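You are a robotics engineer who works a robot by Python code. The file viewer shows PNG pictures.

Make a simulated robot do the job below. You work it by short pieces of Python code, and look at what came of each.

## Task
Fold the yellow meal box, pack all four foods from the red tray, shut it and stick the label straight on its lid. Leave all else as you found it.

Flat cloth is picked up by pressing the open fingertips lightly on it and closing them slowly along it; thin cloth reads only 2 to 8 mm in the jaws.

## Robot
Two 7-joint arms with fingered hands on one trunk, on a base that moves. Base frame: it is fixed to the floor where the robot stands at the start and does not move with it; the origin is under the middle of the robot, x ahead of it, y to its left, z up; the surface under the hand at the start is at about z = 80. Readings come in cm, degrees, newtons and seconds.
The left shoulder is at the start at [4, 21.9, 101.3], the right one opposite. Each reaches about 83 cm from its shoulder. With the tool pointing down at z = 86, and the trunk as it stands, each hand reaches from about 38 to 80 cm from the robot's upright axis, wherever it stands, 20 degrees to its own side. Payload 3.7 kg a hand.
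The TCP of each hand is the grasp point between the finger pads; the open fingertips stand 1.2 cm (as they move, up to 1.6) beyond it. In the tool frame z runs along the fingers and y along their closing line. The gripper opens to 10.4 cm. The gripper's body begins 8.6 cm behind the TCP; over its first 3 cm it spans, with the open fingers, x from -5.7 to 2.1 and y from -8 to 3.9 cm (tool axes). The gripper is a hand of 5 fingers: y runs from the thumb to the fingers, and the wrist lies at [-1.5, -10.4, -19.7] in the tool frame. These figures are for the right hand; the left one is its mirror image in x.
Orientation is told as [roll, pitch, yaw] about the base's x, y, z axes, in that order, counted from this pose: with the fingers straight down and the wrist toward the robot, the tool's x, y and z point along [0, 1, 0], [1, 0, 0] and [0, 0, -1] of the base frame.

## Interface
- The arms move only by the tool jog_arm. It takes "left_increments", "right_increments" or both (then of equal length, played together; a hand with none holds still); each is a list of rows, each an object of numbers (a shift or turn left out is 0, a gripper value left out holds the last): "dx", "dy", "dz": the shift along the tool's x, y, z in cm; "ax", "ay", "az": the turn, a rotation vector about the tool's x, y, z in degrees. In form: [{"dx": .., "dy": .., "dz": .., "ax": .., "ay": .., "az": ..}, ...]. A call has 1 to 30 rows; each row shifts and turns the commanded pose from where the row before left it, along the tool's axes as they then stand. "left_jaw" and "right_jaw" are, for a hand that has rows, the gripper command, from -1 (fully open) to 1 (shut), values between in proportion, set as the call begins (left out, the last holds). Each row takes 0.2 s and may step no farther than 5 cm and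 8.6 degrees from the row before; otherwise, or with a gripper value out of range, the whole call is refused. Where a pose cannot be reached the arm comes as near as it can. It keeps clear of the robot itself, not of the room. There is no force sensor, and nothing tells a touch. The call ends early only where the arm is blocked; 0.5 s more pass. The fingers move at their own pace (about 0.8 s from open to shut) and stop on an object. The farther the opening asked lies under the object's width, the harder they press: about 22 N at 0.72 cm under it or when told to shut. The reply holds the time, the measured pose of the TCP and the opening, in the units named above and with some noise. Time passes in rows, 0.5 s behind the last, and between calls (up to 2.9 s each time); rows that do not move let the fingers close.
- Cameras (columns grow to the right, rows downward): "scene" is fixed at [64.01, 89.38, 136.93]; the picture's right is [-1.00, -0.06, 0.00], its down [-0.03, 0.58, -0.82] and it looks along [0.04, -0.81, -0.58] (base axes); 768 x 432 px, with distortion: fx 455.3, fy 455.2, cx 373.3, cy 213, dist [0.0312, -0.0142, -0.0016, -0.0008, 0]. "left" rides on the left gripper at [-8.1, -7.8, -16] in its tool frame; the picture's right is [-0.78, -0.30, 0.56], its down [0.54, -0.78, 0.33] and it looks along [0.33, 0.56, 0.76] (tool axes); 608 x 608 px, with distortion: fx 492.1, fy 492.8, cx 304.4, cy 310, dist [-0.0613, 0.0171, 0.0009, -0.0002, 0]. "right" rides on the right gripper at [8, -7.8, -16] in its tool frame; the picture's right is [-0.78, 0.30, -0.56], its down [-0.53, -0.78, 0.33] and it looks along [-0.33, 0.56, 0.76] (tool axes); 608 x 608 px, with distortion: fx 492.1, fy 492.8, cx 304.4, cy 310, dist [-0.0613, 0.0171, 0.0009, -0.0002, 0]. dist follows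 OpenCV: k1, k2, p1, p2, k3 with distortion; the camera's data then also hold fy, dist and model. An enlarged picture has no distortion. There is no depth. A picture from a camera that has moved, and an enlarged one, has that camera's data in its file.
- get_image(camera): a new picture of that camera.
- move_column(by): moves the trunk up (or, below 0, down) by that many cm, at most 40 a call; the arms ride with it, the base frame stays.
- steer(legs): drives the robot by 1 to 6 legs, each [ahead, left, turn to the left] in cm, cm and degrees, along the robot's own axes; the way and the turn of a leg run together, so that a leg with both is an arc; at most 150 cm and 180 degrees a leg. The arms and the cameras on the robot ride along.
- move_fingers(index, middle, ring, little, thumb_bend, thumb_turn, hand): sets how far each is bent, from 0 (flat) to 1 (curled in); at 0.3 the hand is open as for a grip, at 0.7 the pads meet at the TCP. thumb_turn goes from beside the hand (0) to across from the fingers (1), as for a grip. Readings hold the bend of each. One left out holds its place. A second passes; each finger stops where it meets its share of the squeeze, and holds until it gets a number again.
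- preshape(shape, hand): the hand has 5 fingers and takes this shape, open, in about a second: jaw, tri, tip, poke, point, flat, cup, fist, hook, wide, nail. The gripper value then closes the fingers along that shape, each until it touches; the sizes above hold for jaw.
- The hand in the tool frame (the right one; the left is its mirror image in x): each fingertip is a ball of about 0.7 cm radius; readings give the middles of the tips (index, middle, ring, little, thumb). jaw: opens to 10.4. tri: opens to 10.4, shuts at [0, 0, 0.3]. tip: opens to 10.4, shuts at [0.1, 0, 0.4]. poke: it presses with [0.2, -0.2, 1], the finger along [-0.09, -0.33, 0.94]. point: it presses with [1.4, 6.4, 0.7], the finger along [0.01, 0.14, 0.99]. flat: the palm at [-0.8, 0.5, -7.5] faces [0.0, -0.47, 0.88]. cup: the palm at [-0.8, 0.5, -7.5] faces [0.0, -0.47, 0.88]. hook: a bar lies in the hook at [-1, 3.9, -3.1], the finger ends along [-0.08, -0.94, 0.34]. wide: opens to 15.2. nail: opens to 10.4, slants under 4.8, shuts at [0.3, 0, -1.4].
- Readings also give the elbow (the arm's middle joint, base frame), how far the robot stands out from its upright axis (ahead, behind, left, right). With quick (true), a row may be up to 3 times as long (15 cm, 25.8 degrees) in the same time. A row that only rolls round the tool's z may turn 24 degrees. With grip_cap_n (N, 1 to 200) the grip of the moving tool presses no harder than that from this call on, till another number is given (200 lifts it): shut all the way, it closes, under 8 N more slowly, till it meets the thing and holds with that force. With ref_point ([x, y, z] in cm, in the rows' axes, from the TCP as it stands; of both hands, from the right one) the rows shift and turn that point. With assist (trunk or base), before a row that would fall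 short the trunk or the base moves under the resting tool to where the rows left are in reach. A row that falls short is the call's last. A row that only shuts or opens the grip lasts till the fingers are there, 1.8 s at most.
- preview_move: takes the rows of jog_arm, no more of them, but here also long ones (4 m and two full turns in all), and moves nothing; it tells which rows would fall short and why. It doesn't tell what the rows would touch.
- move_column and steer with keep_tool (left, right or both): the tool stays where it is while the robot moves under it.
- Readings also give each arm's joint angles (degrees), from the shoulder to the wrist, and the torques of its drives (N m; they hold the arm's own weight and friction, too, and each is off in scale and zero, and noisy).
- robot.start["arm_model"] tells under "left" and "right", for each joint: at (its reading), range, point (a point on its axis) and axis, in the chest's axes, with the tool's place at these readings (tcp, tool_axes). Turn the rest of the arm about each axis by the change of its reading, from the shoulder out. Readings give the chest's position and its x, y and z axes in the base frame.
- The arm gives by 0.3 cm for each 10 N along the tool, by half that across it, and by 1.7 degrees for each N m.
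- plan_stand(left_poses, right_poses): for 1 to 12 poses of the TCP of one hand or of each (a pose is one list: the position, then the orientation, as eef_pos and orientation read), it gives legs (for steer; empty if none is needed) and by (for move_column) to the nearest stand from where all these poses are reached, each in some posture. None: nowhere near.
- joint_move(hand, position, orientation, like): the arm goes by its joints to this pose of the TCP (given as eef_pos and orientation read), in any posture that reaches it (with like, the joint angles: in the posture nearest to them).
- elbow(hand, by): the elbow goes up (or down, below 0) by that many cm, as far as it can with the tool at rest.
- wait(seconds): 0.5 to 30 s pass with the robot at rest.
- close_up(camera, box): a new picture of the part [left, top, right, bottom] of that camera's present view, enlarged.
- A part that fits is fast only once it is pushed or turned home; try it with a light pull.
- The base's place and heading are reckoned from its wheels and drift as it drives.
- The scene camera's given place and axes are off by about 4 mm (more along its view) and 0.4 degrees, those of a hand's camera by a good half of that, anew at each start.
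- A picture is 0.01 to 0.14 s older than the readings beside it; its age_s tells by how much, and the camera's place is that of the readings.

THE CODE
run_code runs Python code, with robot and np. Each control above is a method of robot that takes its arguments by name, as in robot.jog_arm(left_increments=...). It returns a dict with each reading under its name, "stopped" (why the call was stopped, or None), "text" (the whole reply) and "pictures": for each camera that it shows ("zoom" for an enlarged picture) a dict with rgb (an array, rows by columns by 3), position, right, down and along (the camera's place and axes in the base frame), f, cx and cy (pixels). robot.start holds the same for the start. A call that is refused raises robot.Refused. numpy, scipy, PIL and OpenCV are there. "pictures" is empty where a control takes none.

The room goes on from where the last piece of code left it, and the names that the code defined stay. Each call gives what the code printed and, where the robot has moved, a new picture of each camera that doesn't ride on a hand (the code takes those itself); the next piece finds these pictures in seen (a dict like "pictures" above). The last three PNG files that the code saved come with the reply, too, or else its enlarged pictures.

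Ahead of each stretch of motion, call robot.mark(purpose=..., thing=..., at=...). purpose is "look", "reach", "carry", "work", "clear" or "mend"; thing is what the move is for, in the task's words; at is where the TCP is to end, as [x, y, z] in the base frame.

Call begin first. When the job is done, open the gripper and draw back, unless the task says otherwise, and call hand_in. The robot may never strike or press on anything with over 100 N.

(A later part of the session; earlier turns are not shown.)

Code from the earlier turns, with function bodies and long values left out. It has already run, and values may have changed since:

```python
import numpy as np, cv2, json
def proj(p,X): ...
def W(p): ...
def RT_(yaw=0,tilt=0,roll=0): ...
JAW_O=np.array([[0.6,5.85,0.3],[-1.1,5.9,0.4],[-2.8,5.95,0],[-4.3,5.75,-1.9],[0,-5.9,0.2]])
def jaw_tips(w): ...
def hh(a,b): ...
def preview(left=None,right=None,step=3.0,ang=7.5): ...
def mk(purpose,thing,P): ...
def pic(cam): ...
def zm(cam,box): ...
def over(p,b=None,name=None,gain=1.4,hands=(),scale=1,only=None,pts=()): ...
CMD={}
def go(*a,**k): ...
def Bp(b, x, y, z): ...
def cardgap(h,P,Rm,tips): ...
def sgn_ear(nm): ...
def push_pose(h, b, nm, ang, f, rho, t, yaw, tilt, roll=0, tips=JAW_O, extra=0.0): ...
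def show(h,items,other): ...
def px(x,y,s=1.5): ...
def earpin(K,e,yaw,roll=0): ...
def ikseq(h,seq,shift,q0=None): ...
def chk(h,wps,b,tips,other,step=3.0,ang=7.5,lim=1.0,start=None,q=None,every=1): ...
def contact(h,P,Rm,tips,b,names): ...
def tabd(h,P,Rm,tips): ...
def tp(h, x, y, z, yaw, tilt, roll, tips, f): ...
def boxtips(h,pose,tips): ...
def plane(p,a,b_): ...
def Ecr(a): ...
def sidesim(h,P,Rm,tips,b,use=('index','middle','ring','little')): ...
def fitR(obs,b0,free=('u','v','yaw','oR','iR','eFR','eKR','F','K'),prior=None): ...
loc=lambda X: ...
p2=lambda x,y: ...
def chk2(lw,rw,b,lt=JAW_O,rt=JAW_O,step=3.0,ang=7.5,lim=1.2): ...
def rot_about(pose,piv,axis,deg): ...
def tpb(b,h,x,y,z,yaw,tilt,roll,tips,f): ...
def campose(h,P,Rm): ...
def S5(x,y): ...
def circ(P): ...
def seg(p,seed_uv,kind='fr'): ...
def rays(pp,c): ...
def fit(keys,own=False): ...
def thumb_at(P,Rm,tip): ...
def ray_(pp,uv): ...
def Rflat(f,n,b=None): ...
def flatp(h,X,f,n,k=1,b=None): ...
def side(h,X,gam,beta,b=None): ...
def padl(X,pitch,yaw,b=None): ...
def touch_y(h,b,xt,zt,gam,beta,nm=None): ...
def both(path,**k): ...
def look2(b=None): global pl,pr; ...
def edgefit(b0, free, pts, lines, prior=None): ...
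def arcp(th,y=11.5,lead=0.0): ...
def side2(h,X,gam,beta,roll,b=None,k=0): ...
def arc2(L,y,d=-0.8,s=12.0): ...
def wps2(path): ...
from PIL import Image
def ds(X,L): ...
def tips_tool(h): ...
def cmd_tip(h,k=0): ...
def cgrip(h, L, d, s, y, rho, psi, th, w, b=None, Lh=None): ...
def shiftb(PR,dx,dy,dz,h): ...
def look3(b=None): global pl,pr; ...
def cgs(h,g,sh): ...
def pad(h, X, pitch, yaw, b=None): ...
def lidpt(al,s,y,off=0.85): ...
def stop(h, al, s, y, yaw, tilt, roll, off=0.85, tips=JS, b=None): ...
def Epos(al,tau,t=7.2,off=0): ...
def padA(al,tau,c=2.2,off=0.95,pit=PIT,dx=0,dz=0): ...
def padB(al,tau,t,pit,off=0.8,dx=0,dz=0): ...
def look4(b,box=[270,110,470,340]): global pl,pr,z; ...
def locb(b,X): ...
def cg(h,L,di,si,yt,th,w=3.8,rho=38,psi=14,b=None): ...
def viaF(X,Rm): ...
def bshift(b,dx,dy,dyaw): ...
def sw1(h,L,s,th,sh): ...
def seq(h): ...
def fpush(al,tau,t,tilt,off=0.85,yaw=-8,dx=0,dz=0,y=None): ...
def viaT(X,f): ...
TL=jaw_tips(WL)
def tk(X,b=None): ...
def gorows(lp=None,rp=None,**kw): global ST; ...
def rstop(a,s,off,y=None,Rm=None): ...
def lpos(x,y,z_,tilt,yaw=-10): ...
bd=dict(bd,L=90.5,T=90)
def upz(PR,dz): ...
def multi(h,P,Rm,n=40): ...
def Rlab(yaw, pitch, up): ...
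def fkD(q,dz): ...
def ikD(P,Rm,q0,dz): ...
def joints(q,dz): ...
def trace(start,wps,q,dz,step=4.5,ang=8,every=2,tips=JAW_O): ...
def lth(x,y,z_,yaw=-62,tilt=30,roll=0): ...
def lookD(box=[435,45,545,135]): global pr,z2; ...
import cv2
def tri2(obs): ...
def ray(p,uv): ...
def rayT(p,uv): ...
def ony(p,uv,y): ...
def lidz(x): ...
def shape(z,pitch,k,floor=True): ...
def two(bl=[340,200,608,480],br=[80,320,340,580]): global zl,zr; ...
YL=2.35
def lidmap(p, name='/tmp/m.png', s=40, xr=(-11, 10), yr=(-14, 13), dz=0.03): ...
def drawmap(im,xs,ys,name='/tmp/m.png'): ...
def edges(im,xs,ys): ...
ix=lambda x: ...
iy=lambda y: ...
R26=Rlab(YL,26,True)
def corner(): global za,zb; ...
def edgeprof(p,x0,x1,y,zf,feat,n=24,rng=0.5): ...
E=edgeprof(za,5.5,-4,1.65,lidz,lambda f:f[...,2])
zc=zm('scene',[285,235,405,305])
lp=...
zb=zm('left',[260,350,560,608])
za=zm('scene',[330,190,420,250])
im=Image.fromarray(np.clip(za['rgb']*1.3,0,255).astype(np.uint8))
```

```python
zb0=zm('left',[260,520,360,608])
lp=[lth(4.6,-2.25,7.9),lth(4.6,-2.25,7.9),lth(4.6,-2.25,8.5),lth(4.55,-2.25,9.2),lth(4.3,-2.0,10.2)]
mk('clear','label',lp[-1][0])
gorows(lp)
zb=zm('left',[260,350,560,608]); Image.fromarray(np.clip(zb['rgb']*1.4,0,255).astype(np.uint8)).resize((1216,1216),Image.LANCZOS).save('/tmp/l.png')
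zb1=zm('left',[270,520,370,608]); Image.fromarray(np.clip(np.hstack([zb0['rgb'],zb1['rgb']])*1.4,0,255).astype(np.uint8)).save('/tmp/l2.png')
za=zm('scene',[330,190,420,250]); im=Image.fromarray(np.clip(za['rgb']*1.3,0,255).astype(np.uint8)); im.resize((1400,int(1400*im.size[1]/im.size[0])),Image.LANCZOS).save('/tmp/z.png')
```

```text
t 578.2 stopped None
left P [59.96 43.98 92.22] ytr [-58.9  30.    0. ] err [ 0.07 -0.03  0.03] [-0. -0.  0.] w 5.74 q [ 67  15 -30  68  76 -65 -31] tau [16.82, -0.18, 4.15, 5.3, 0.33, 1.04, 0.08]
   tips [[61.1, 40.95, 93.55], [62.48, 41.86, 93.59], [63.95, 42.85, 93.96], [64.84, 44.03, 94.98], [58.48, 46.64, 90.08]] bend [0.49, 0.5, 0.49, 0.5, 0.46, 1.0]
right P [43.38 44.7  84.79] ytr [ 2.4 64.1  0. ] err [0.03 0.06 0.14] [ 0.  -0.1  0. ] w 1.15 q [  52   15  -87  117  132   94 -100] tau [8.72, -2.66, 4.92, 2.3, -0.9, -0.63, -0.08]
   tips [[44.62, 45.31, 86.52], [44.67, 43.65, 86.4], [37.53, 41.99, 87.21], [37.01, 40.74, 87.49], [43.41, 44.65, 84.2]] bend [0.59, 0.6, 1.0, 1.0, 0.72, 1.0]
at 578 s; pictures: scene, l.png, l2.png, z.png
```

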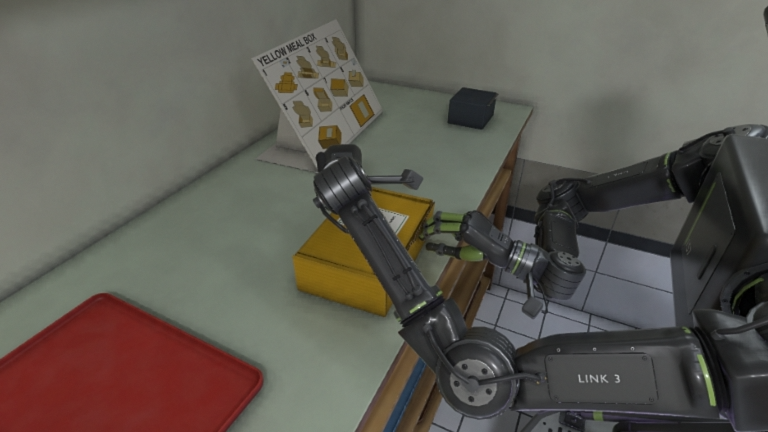

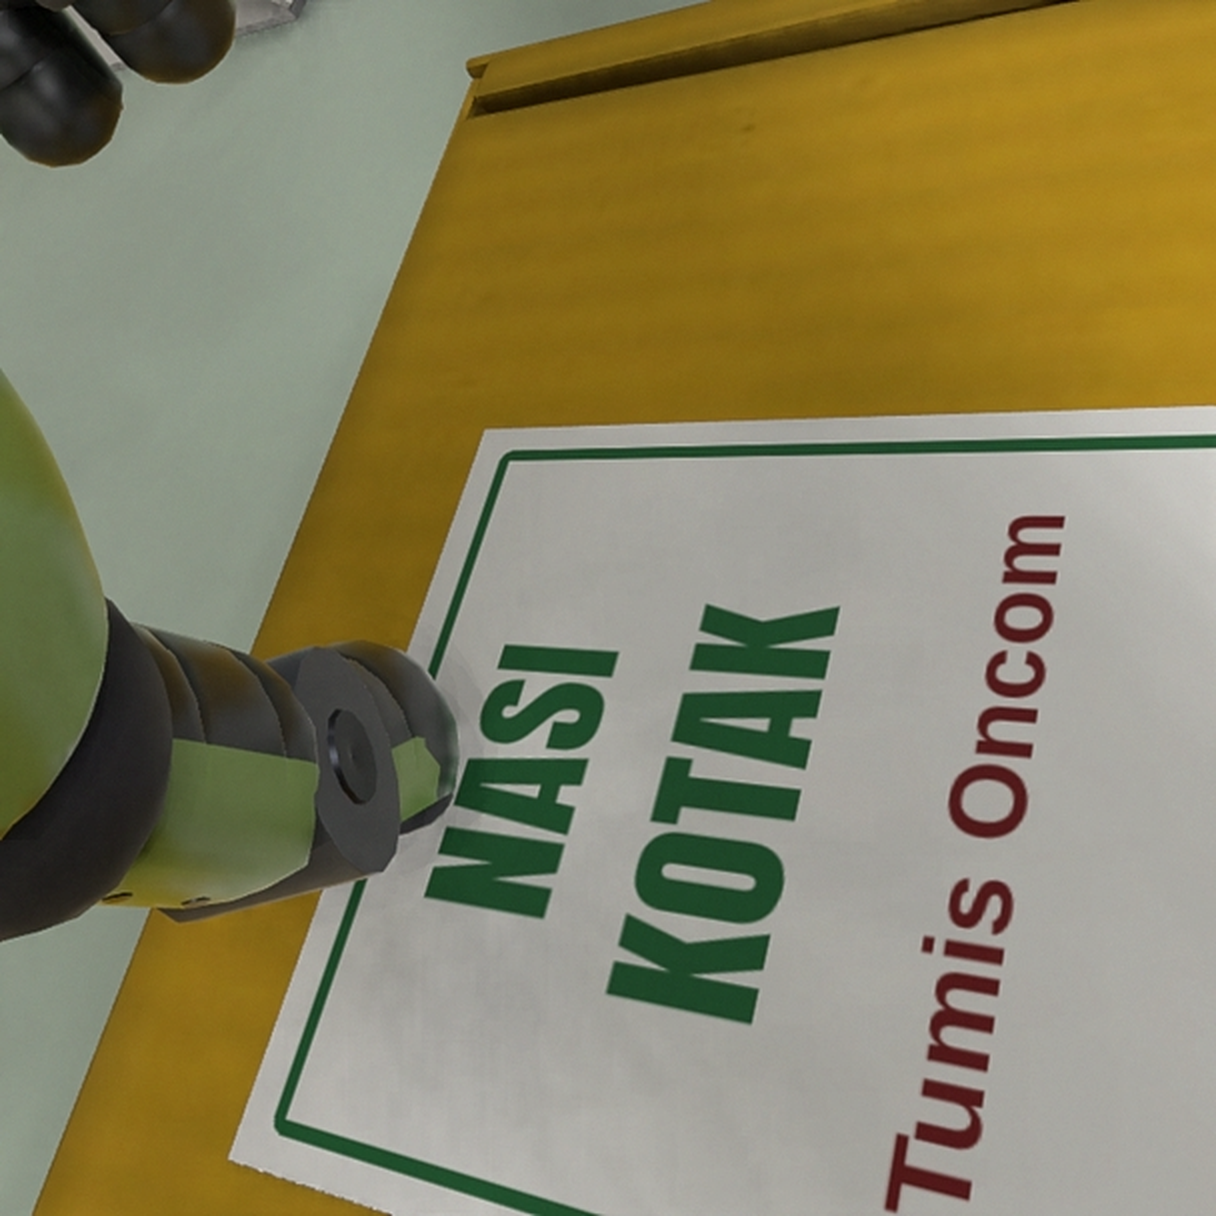

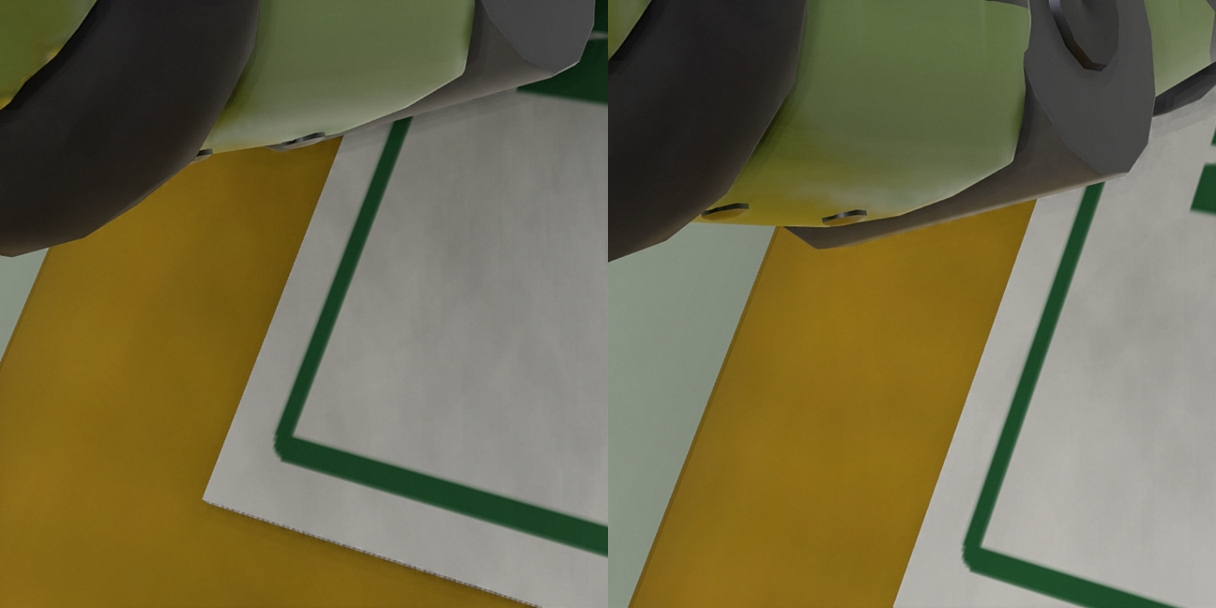

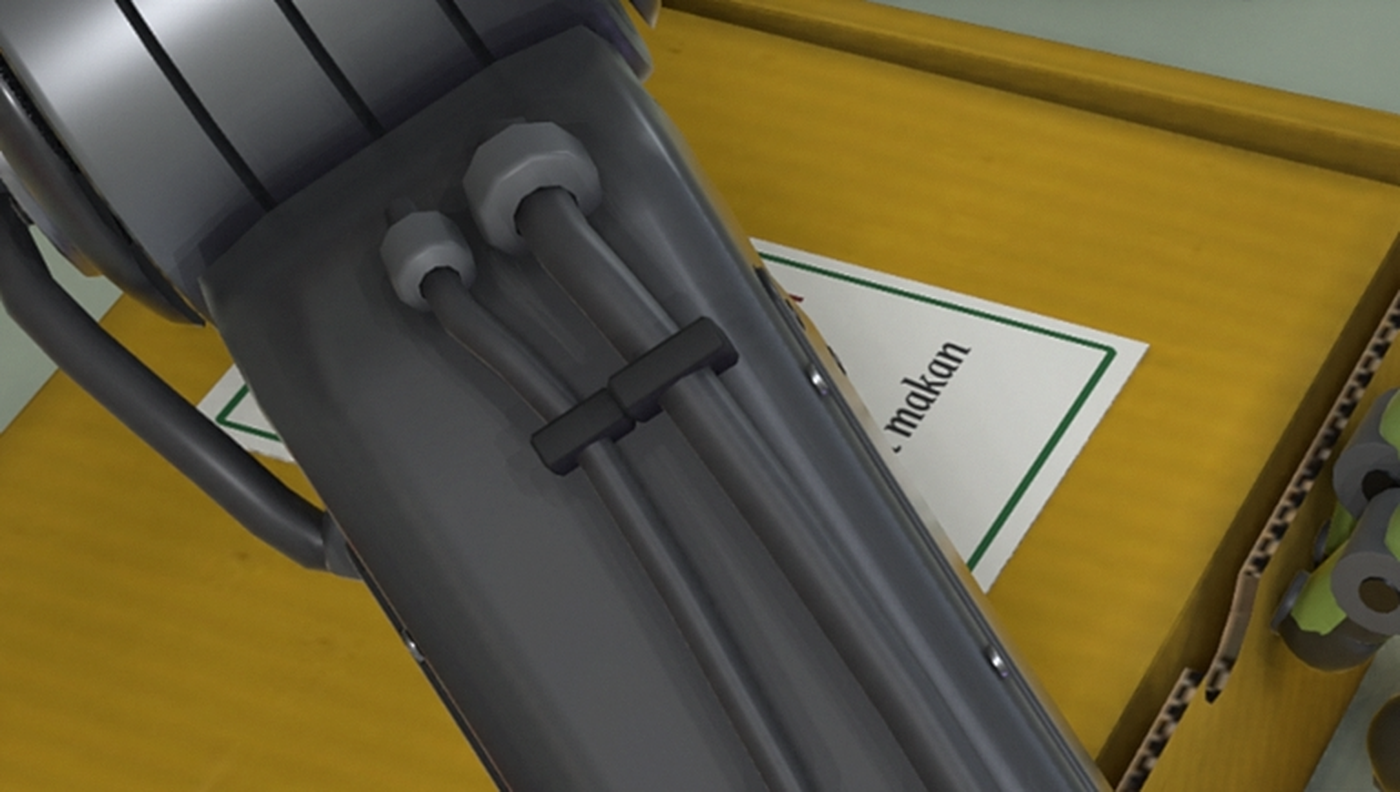

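```python
z=zm('scene',[280,130,500,320]); over(z,bd,'/tmp/z.png',scale=2)
zb1=zm('left',[280,548,380,608]); Image.fromarray(np.clip(zb1['rgb']*1.4,0,255).astype(np.uint8)).resize((1216,1216),Image.LANCZOS).save('/tmp/l2.png')
pl=pic('left'); over(pl,bd,'/tmp/l.png',scale=1.5)
```

```text
at 578 s; pictures: z.png, l2.png, l.png
```

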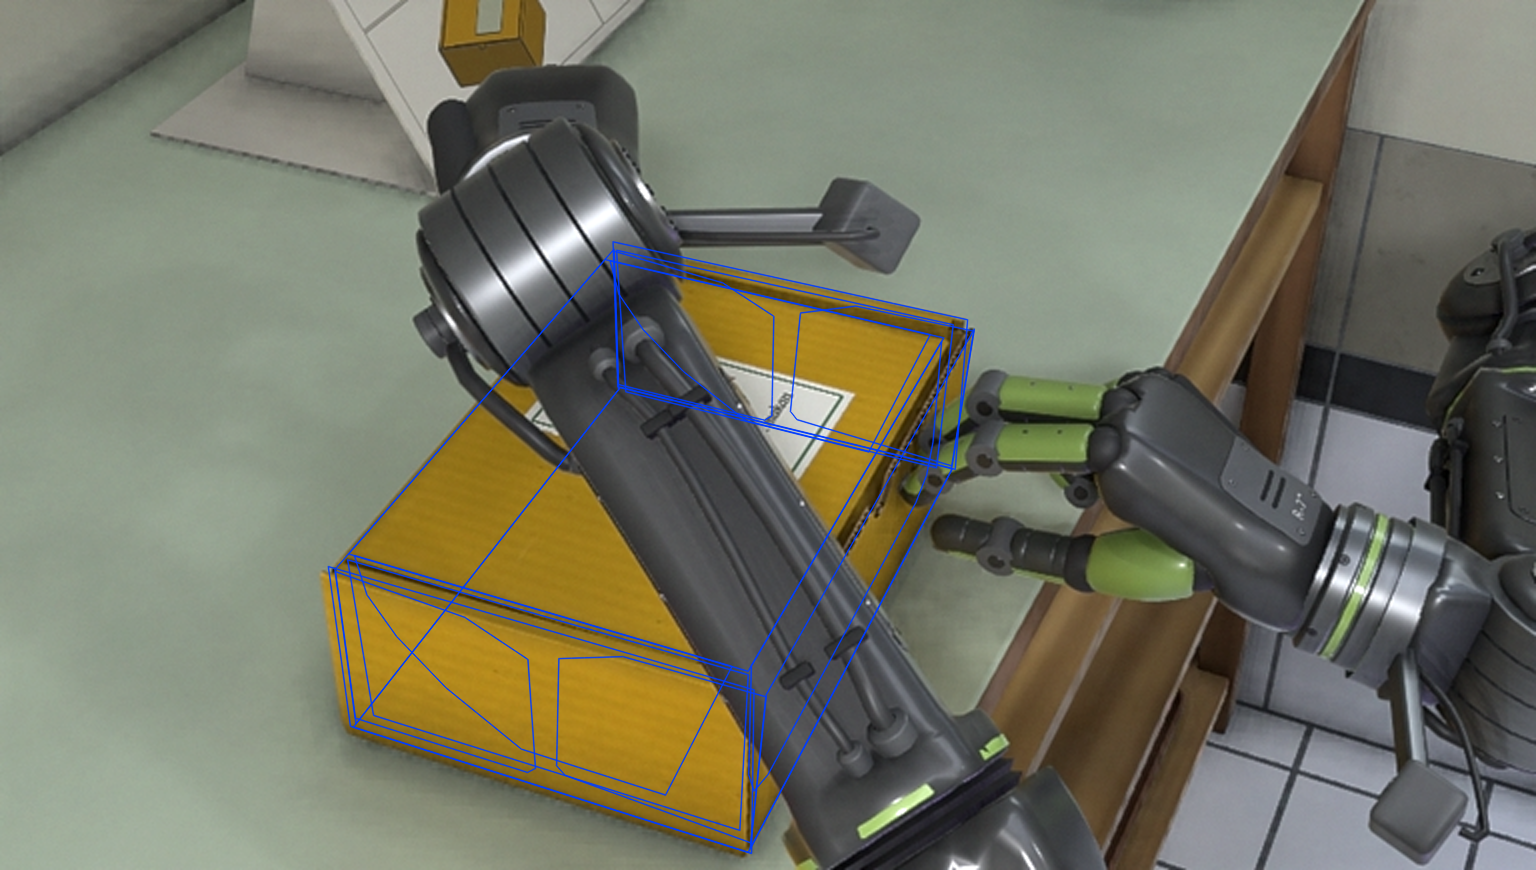

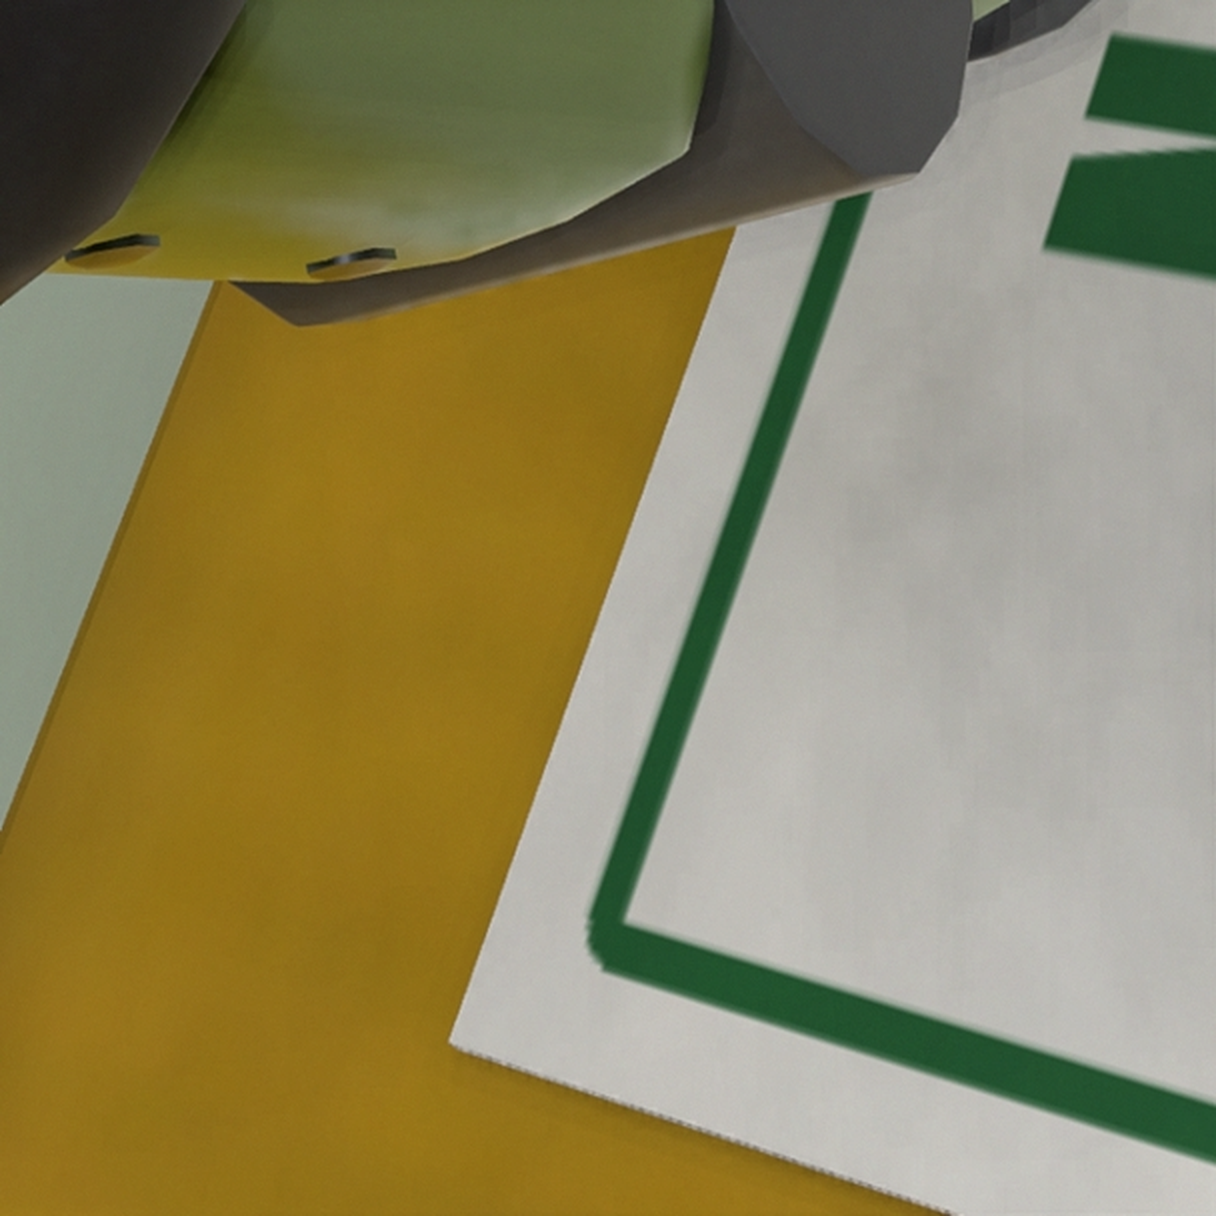

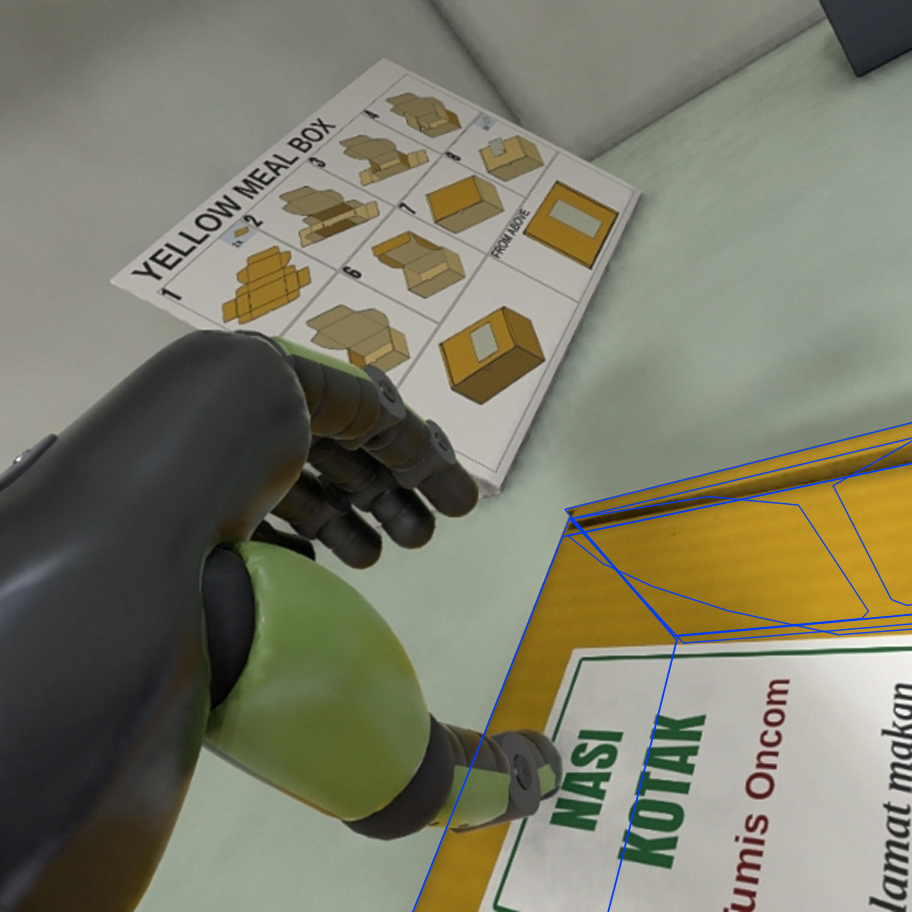

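```python
y=-2.25
lp=[lth(2.5,y,10.3),lth(0.7,y,9.9),lth(0.05,y,9.1),lth(0,y,8.5),lth(0,y,8.05)]+[lth(0,y,7.8)]*7+[lth(0,y,8.4),lth(-0.1,y,9.3),lth(-1.0,y,10.0),lth(-2.8,y,9.9),lth(-3.75,y,9.1),lth(-3.85,y,8.4),lth(-3.85,y,7.95)]+[lth(-3.85,y,7.7)]*4
mk('work','label',lp[-1][0])
gorows(lp)
corner()
```

```text
t 583.3 stopped None
left P [51.48 43.51 90.5 ] ytr [-58.8  30.    0.1] err [-0.29  0.19  0.81] [ 0.  -0.1  0.1] w 5.25 q [ 57  22 -32  94  71 -65 -15] tau [8.59, 0.5, 0.16, 1.28, -0.45, -0.7, -0.12]
   tips [[52.62, 40.48, 91.83], [54.0, 41.39, 91.87], [55.47, 42.39, 92.25], [56.35, 43.56, 93.26], [50.02, 45.77, 88.7]] bend [0.49, 0.5, 0.49, 0.5, 0.51, 1.0]
right P [43.43 44.7  84.77] ytr [ 2.3 64.1  0. ] err [0.09 0.06 0.12] [ 0.  -0.1 -0. ] w 1.08 q [  52   15  -87  117  132   94 -100] tau [8.59, -1.7, 4.83, 2.6, -0.94, -0.55, -0.1]
   tips [[44.62, 45.3, 86.37], [44.72, 43.66, 86.38], [37.58, 42.01, 87.2], [37.06, 40.76, 87.47], [43.47, 44.66, 84.18]] bend [0.6, 0.6, 1.0, 1.0, 0.72, 1.0]
at 583 s; pictures: scene, z.png, l.png
```

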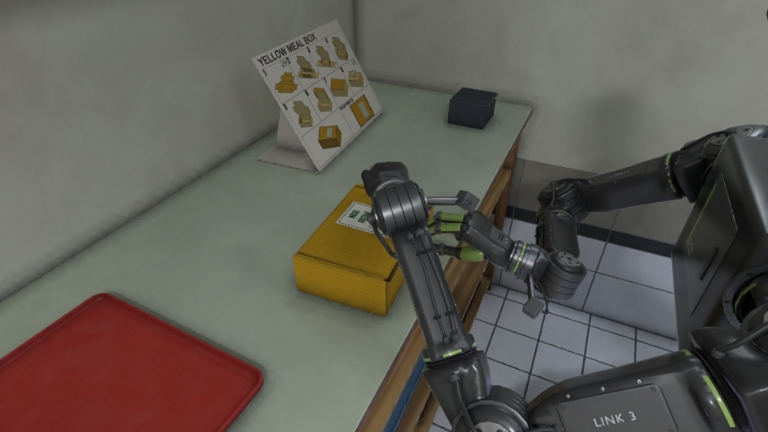

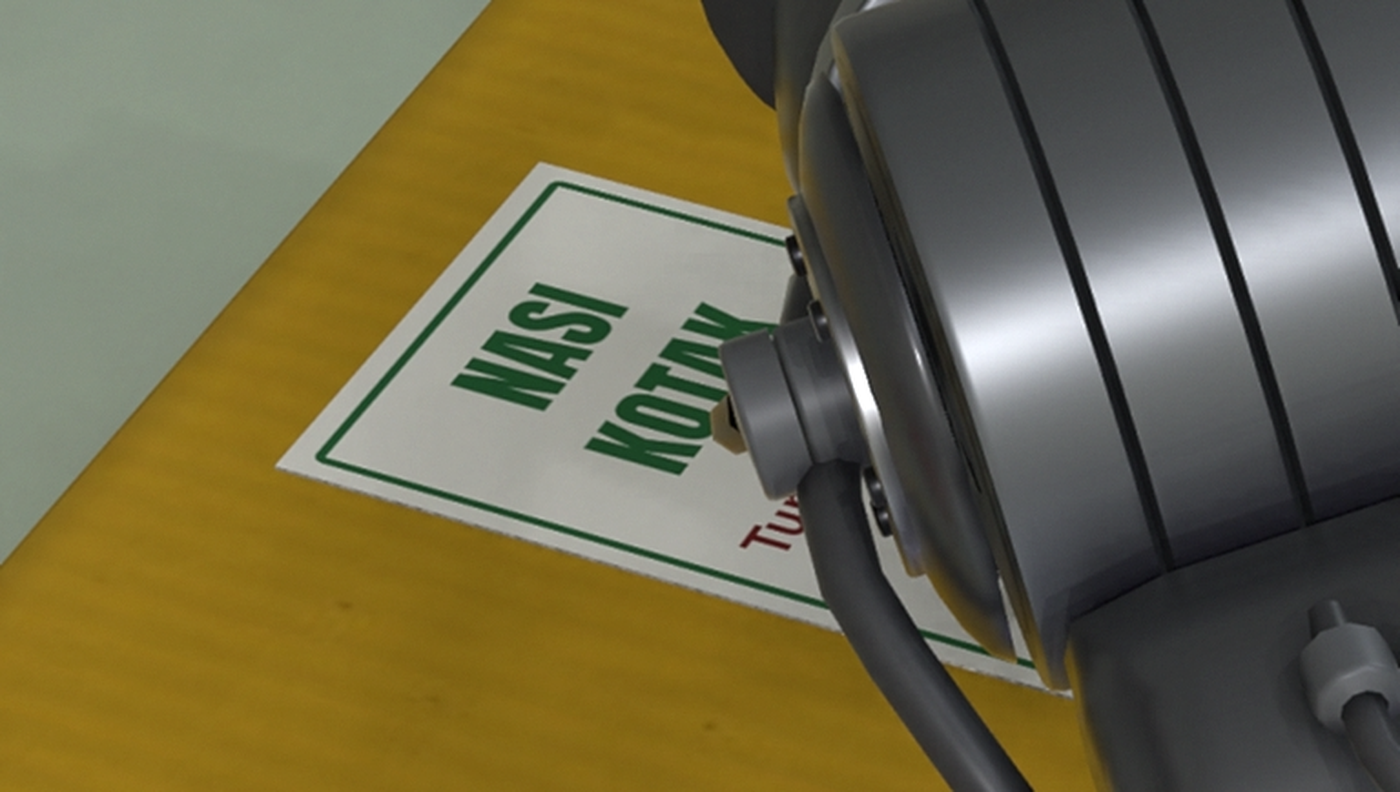

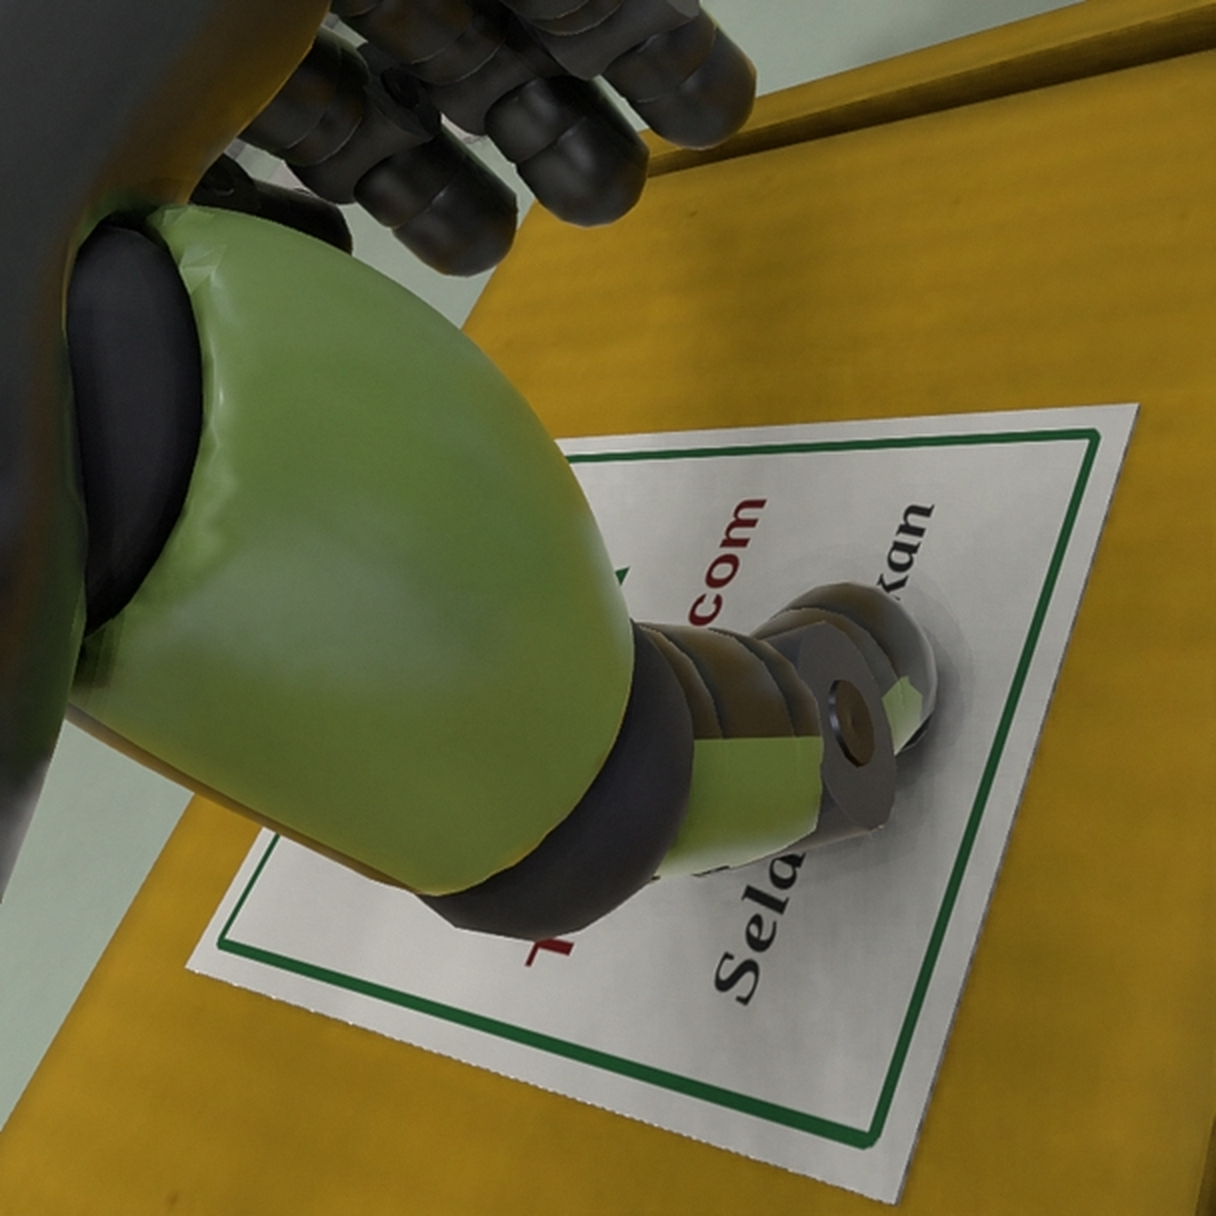

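```python
l1=[(*lth(-3.85,y,9.0),0.7),(*lth(-4.3,-1.2,13.0),1.6)]
r1=[(Bp(bd,-12.3,-3.4,6.0),R26,1.0),(Bp(bd,-13.0,-5.5,11.0),R26,1.8)]
l2=[(np.array([47,54,101.]),RT_(-57,30,0),2.5),(np.array([40,63,103.]),RT_(-52,30,0),2.5)]
r2=[(np.array([43.5,34,97.5]),Rlab(3,28,True),2.5),(np.array([48,15,100.]),Rlab(5,30,True),3)]
preview(left=l1+l2,right=r1+r2)
q=chk('right',r1+r2,bd,np.array(JAW_O),None,every=2,lim=3,start=CMD['right'])
q=chk('left',l1+l2,bd,TL,None,every=2,lim=3)
print(hh(('left',*l1[-1][:2],TL),('right',*r1[-1][:2],np.array(JAW_O))),hh(('left',*l2[0][:2],jaw_tips(10.4)),('right',*r2[0][:2],np.array(JAW_O))))
```

```text
rows 16 right hand would fall short: row 12, 13, 14, 15, 16 (row 12: joint 5 at its end (1 is at the shoulder); short by 1.9 cm and 1.0 degrees; another posture of the arm reaches the last pose; with assist the robot looks for a place from which the rows are in reach)
left fingertips at the last pose, as now bent (base frame): [[61.8, 39.0, 104.4], [63.5, 39.5, 104.4], [65.1, 40.0, 104.8], [66.3, 40.9, 105.8], [60.9, 44.7, 101.1]]
right fingertips at the last pose, as now bent (base frame): [[51.5, -5.0, 101.6], [51.0, -6.6, 101.6], [43.8, -5.7, 103.0], [43.0, -6.6, 103.1], [50.1, -5.2, 99.5]]
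0 [-11.4  -3.8   5.3] [ 2 64  0] 34.8 [  46   15  -81  118  128   90 -105] 0.0 {'F': ('index_tip', 1.8), 'L': ('middle_tip', 2.1), 'T': ('middle_tip', 2.1), 'table': ('thumb_tip', -0.9)} {} 
2 [-12.3  -4.7   7.5] [ 2 64  0] 32.7 [  38   13  -72  123  126   84 -115] 0.0 {'table': ('thumb_tip', 1.5)} {} 
4 [-12.7  -6.1  10.8] [ 2 64  0] 30.4 [  36   12  -65  128  129   82 -123] 0.0 {} {} 
6 [-11.7  -9.7  13.8] [ 3 63  0] 27.7 [  37   15  -57  134  138   82 -129] 0.0 {} {} 
8 [-10.7 -13.5  16.9] [ 3 62  0] 25.9 [  41   21  -50  138  150   83 -131] 0.0 {} {} 
10 [ -9.4 -18.9  18.1] [ 3 62  0] 24.8 [  49   37  -49  140  162   80 -121] 0.4 {} {} 
12 [ -8.1 -24.6  18.8] [ 4 61  0] 25.1 [ 74  61 -73 140 162  73 -95] 4.4 {} {} 
14 [ -6.7 -30.4  19.6] [ 5 60  0] 27.0 [ 105   73 -105  136  162   59  -81] 4.3 {} {} 
15 [ -6.  -33.2  20. ] [ 5 60  0] 28.4 [ 110   77 -110  133  162   51  -80] 4.2 {} {} 
0 [-2.2 -4.9 10.3] [-59  30   0] 44.9 [ 57  23 -32  93  72 -64 -16] 0.0 {'L': ('thumb_tip', -0.2), 'T': ('thumb_m', 2.8)} {} 
2 [-2.5 -4.5 12.7] [-59  30   0] 44.8 [ 60  24 -33  93  74 -65 -14] 0.0 {'L': ('thumb_tip', 2.1)} {} 
4 [-3.2 -2.8 15.6] [-59  30   0] 44.4 [ 64  27 -33  95  77 -66 -11] 0.0 {} {} 
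6 [-5.   1.1 18.1] [-58  30   0] 43.0 [ 65  33 -31  98  82 -69 -10] 0.0 {} {} 
8 [-6.7  5.1 20.5] [-57  30   0] 42.3 [ 67  40 -29 100  88 -71 -10] 0.0 {} {} 
10 [-9.5  9.  21.7] [-55  30   0] 40.3 [ 65  47 -25 105  93 -71  -8] 0.0 {} {} 
12 [-12.5  12.8  22.5] [-53  30   0] 38.5 [ 62  56 -21 110  98 -71  -7] 0.0 {} {} 
13 [-14.   14.8  23. ] [-52  30   0] 37.8 [ 60  60 -18 111 102 -71  -7] 0.0 {} {} 
(5.2, 'thumb_p', 'index_tip') (13.5, 'index_tip', 'index_tip')
at 583 s; pictures: scene
```

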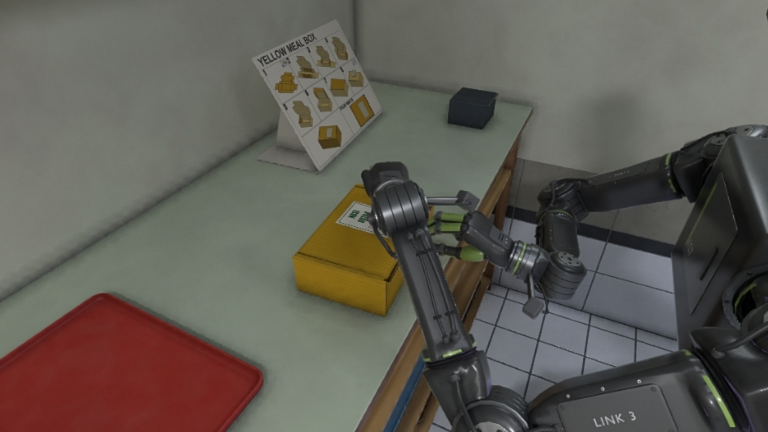

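```python
r1=[(Bp(bd,-12.2,-3.4,6.0),R26,1.0),(Bp(bd,-12.4,-5.5,11.5),Rlab(YL,22,True),1.8)]
r2=[(np.array([44.5,35,98]),Rlab(3,14,True),2.5),(np.array([48.5,21,99.]),Rlab(3,10,True),2.8)]
preview(left=l1+l2,right=r1+r2)
q=chk('right',r1+r2,bd,np.array(JAW_O),None,every=2,lim=3,start=CMD['right'])
```

```text
rows 15 every row is in reach
left fingertips at the last pose, as now bent (base frame): [[61.8, 39.0, 104.4], [63.4, 39.5, 104.4], [65.1, 40.0, 104.8], [66.3, 40.9, 105.8], [60.9, 44.8, 101.1]]
right fingertips at the last pose, as now bent (base frame): [[53.8, 0.5, 100.9], [53.2, -1.1, 100.9], [46.0, 0.1, 99.8], [45.1, -0.8, 99.8], [53.0, 0.0, 98.5]]
0 [-11.3  -3.8   5.3] [ 2 64  0] 34.8 [  46   15  -81  118  129   90 -105] 0.0 {'F': ('index_tip', 1.8), 'L': ('middle_tip', 2.1), 'T': ('middle_tip', 2.1), 'table': ('thumb_tip', -0.9)} {} 
2 [-12.   -4.6   7.5] [ 2 65  0] 33.1 [  38   14  -73  122  125   84 -114] 0.0 {'table': ('thumb_tip', 1.4)} {} 
4 [-12.1  -5.9  10.7] [ 2 67  0] 31.4 [  36   13  -67  126  125   80 -120] 0.0 {} {} 
6 [-11.1  -8.8  13.9] [ 3 71  0] 29.8 [  36   17  -61  129  127   75 -121] 0.0 {} {} 
8 [ -9.9 -12.2  17. ] [ 3 75  0] 28.6 [  38   23  -56  132  131   71 -119] 0.0 {} {} 
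10 [ -8.5 -16.9  18.2] [ 3 77  0] 28.0 [  39   33  -52  133  135   66 -113] 0.0 {} {} 
12 [ -7.  -22.1  18.6] [ 3 79  0] 28.3 [  38   44  -48  133  136   60 -103] 0.0 {} {} 
14 [ -5.5 -27.2  19. ] [ 3 80  0] 29.7 [ 36  54 -44 130 135  54 -91] 0.0 {} {}
at 583 s; pictures: scene
```

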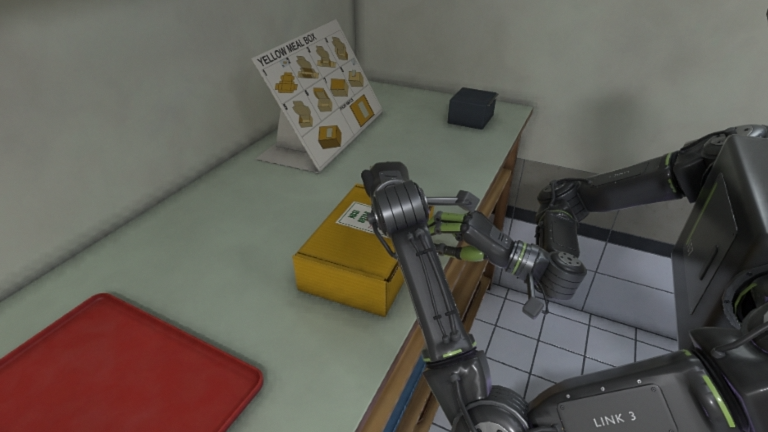

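```python
mk('clear','yellow meal box',l2[-1][0])
go(left=l1,right=r1)
go(left=l2,right=r2,lj=-1,rj=-1)
z=zm('scene',[280,170,450,325]); im=Image.fromarray(np.clip(z['rgb']*1.3,0,255).astype(np.uint8)); im.resize((1536,int(1536*im.size[1]/im.size[0])),Image.LANCZOS).save('/tmp/z.png')
pl=pic('left'); Image.fromarray(np.clip(pl['rgb']*1.3,0,255).astype(np.uint8)).resize((1216,1216),Image.LANCZOS).save('/tmp/l.png')
im,xs,ys=lidmap(z); drawmap(im,xs,ys)
```

```text
t 585.0 stopped None
left P [51.25 44.4  94.91] ytr [-58.9  30.   -0.1] err [-0.01  0.06 -0.08] [-0.   0.1  0.1] w 5.44 q [ 62  23 -30  94  73 -69 -12] tau [15.16, 0.72, 4.98, 3.25, 0.14, 1.11, 0.06]
   tips [[52.4, 41.37, 96.24], [53.77, 42.29, 96.28], [55.24, 43.28, 96.65], [56.13, 44.46, 97.66], [49.76, 46.87, 92.9]] bend [0.49, 0.5, 0.49, 0.5, 0.49, 1.0]
right P [41.97 42.13 91.59] ytr [ 2.4 67.9  0. ] err [0.04 0.06 0.04] [-0.   0.1  0. ] w 1.08 q [  57   18  -83  127  134   96 -107] tau [9.22, -0.77, 5.32, 2.09, -0.79, -0.74, -0.08]
   tips [[43.05, 42.73, 93.27], [43.15, 41.08, 93.28], [35.97, 39.42, 93.62], [35.44, 38.16, 93.85], [42.04, 42.08, 91.0]] bend [0.6, 0.6, 1.0, 1.0, 0.72, 1.0]
t 588.0 stopped None
left P [ 39.87  62.91 102.83] ytr [-52.   29.8  -0.2] err [-0.13 -0.09 -0.17] [0.1 0.3 0. ] w 9.6 q [ 56  50  -6 112  94 -82  -5] tau [11.51, 3.63, 4.53, 0.53, 0.06, 1.11, 0.07]
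   tips [[42.59, 58.54, 105.51], [43.99, 59.44, 105.47], [45.28, 60.55, 105.84], [45.73, 62.5, 107.27], [36.71, 66.88, 99.64]] bend [0.31, 0.3, 0.3, 0.31, 0.34, 0.97]
right P [48.38 21.1  99.03] ytr [ 3.1 79.7 -0.1] err [-0.12  0.1   0.03] [-0.1  0.3  0.1] w 9.53 q [ 61  62 -73 130 135  65 -78] tau [7.12, 3.6, 5.78, 1.27, -0.78, -0.05, -0.16]
   tips [[49.64, 22.16, 104.63], [49.87, 20.24, 104.74], [42.94, 18.28, 99.35], [42.35, 17.19, 99.31], [47.5, 21.05, 93.2]] bend [0.31, 0.3, 0.95, 0.96, 0.35, 0.97]
at 589 s; pictures: scene, z.png, l.png, m.png
```

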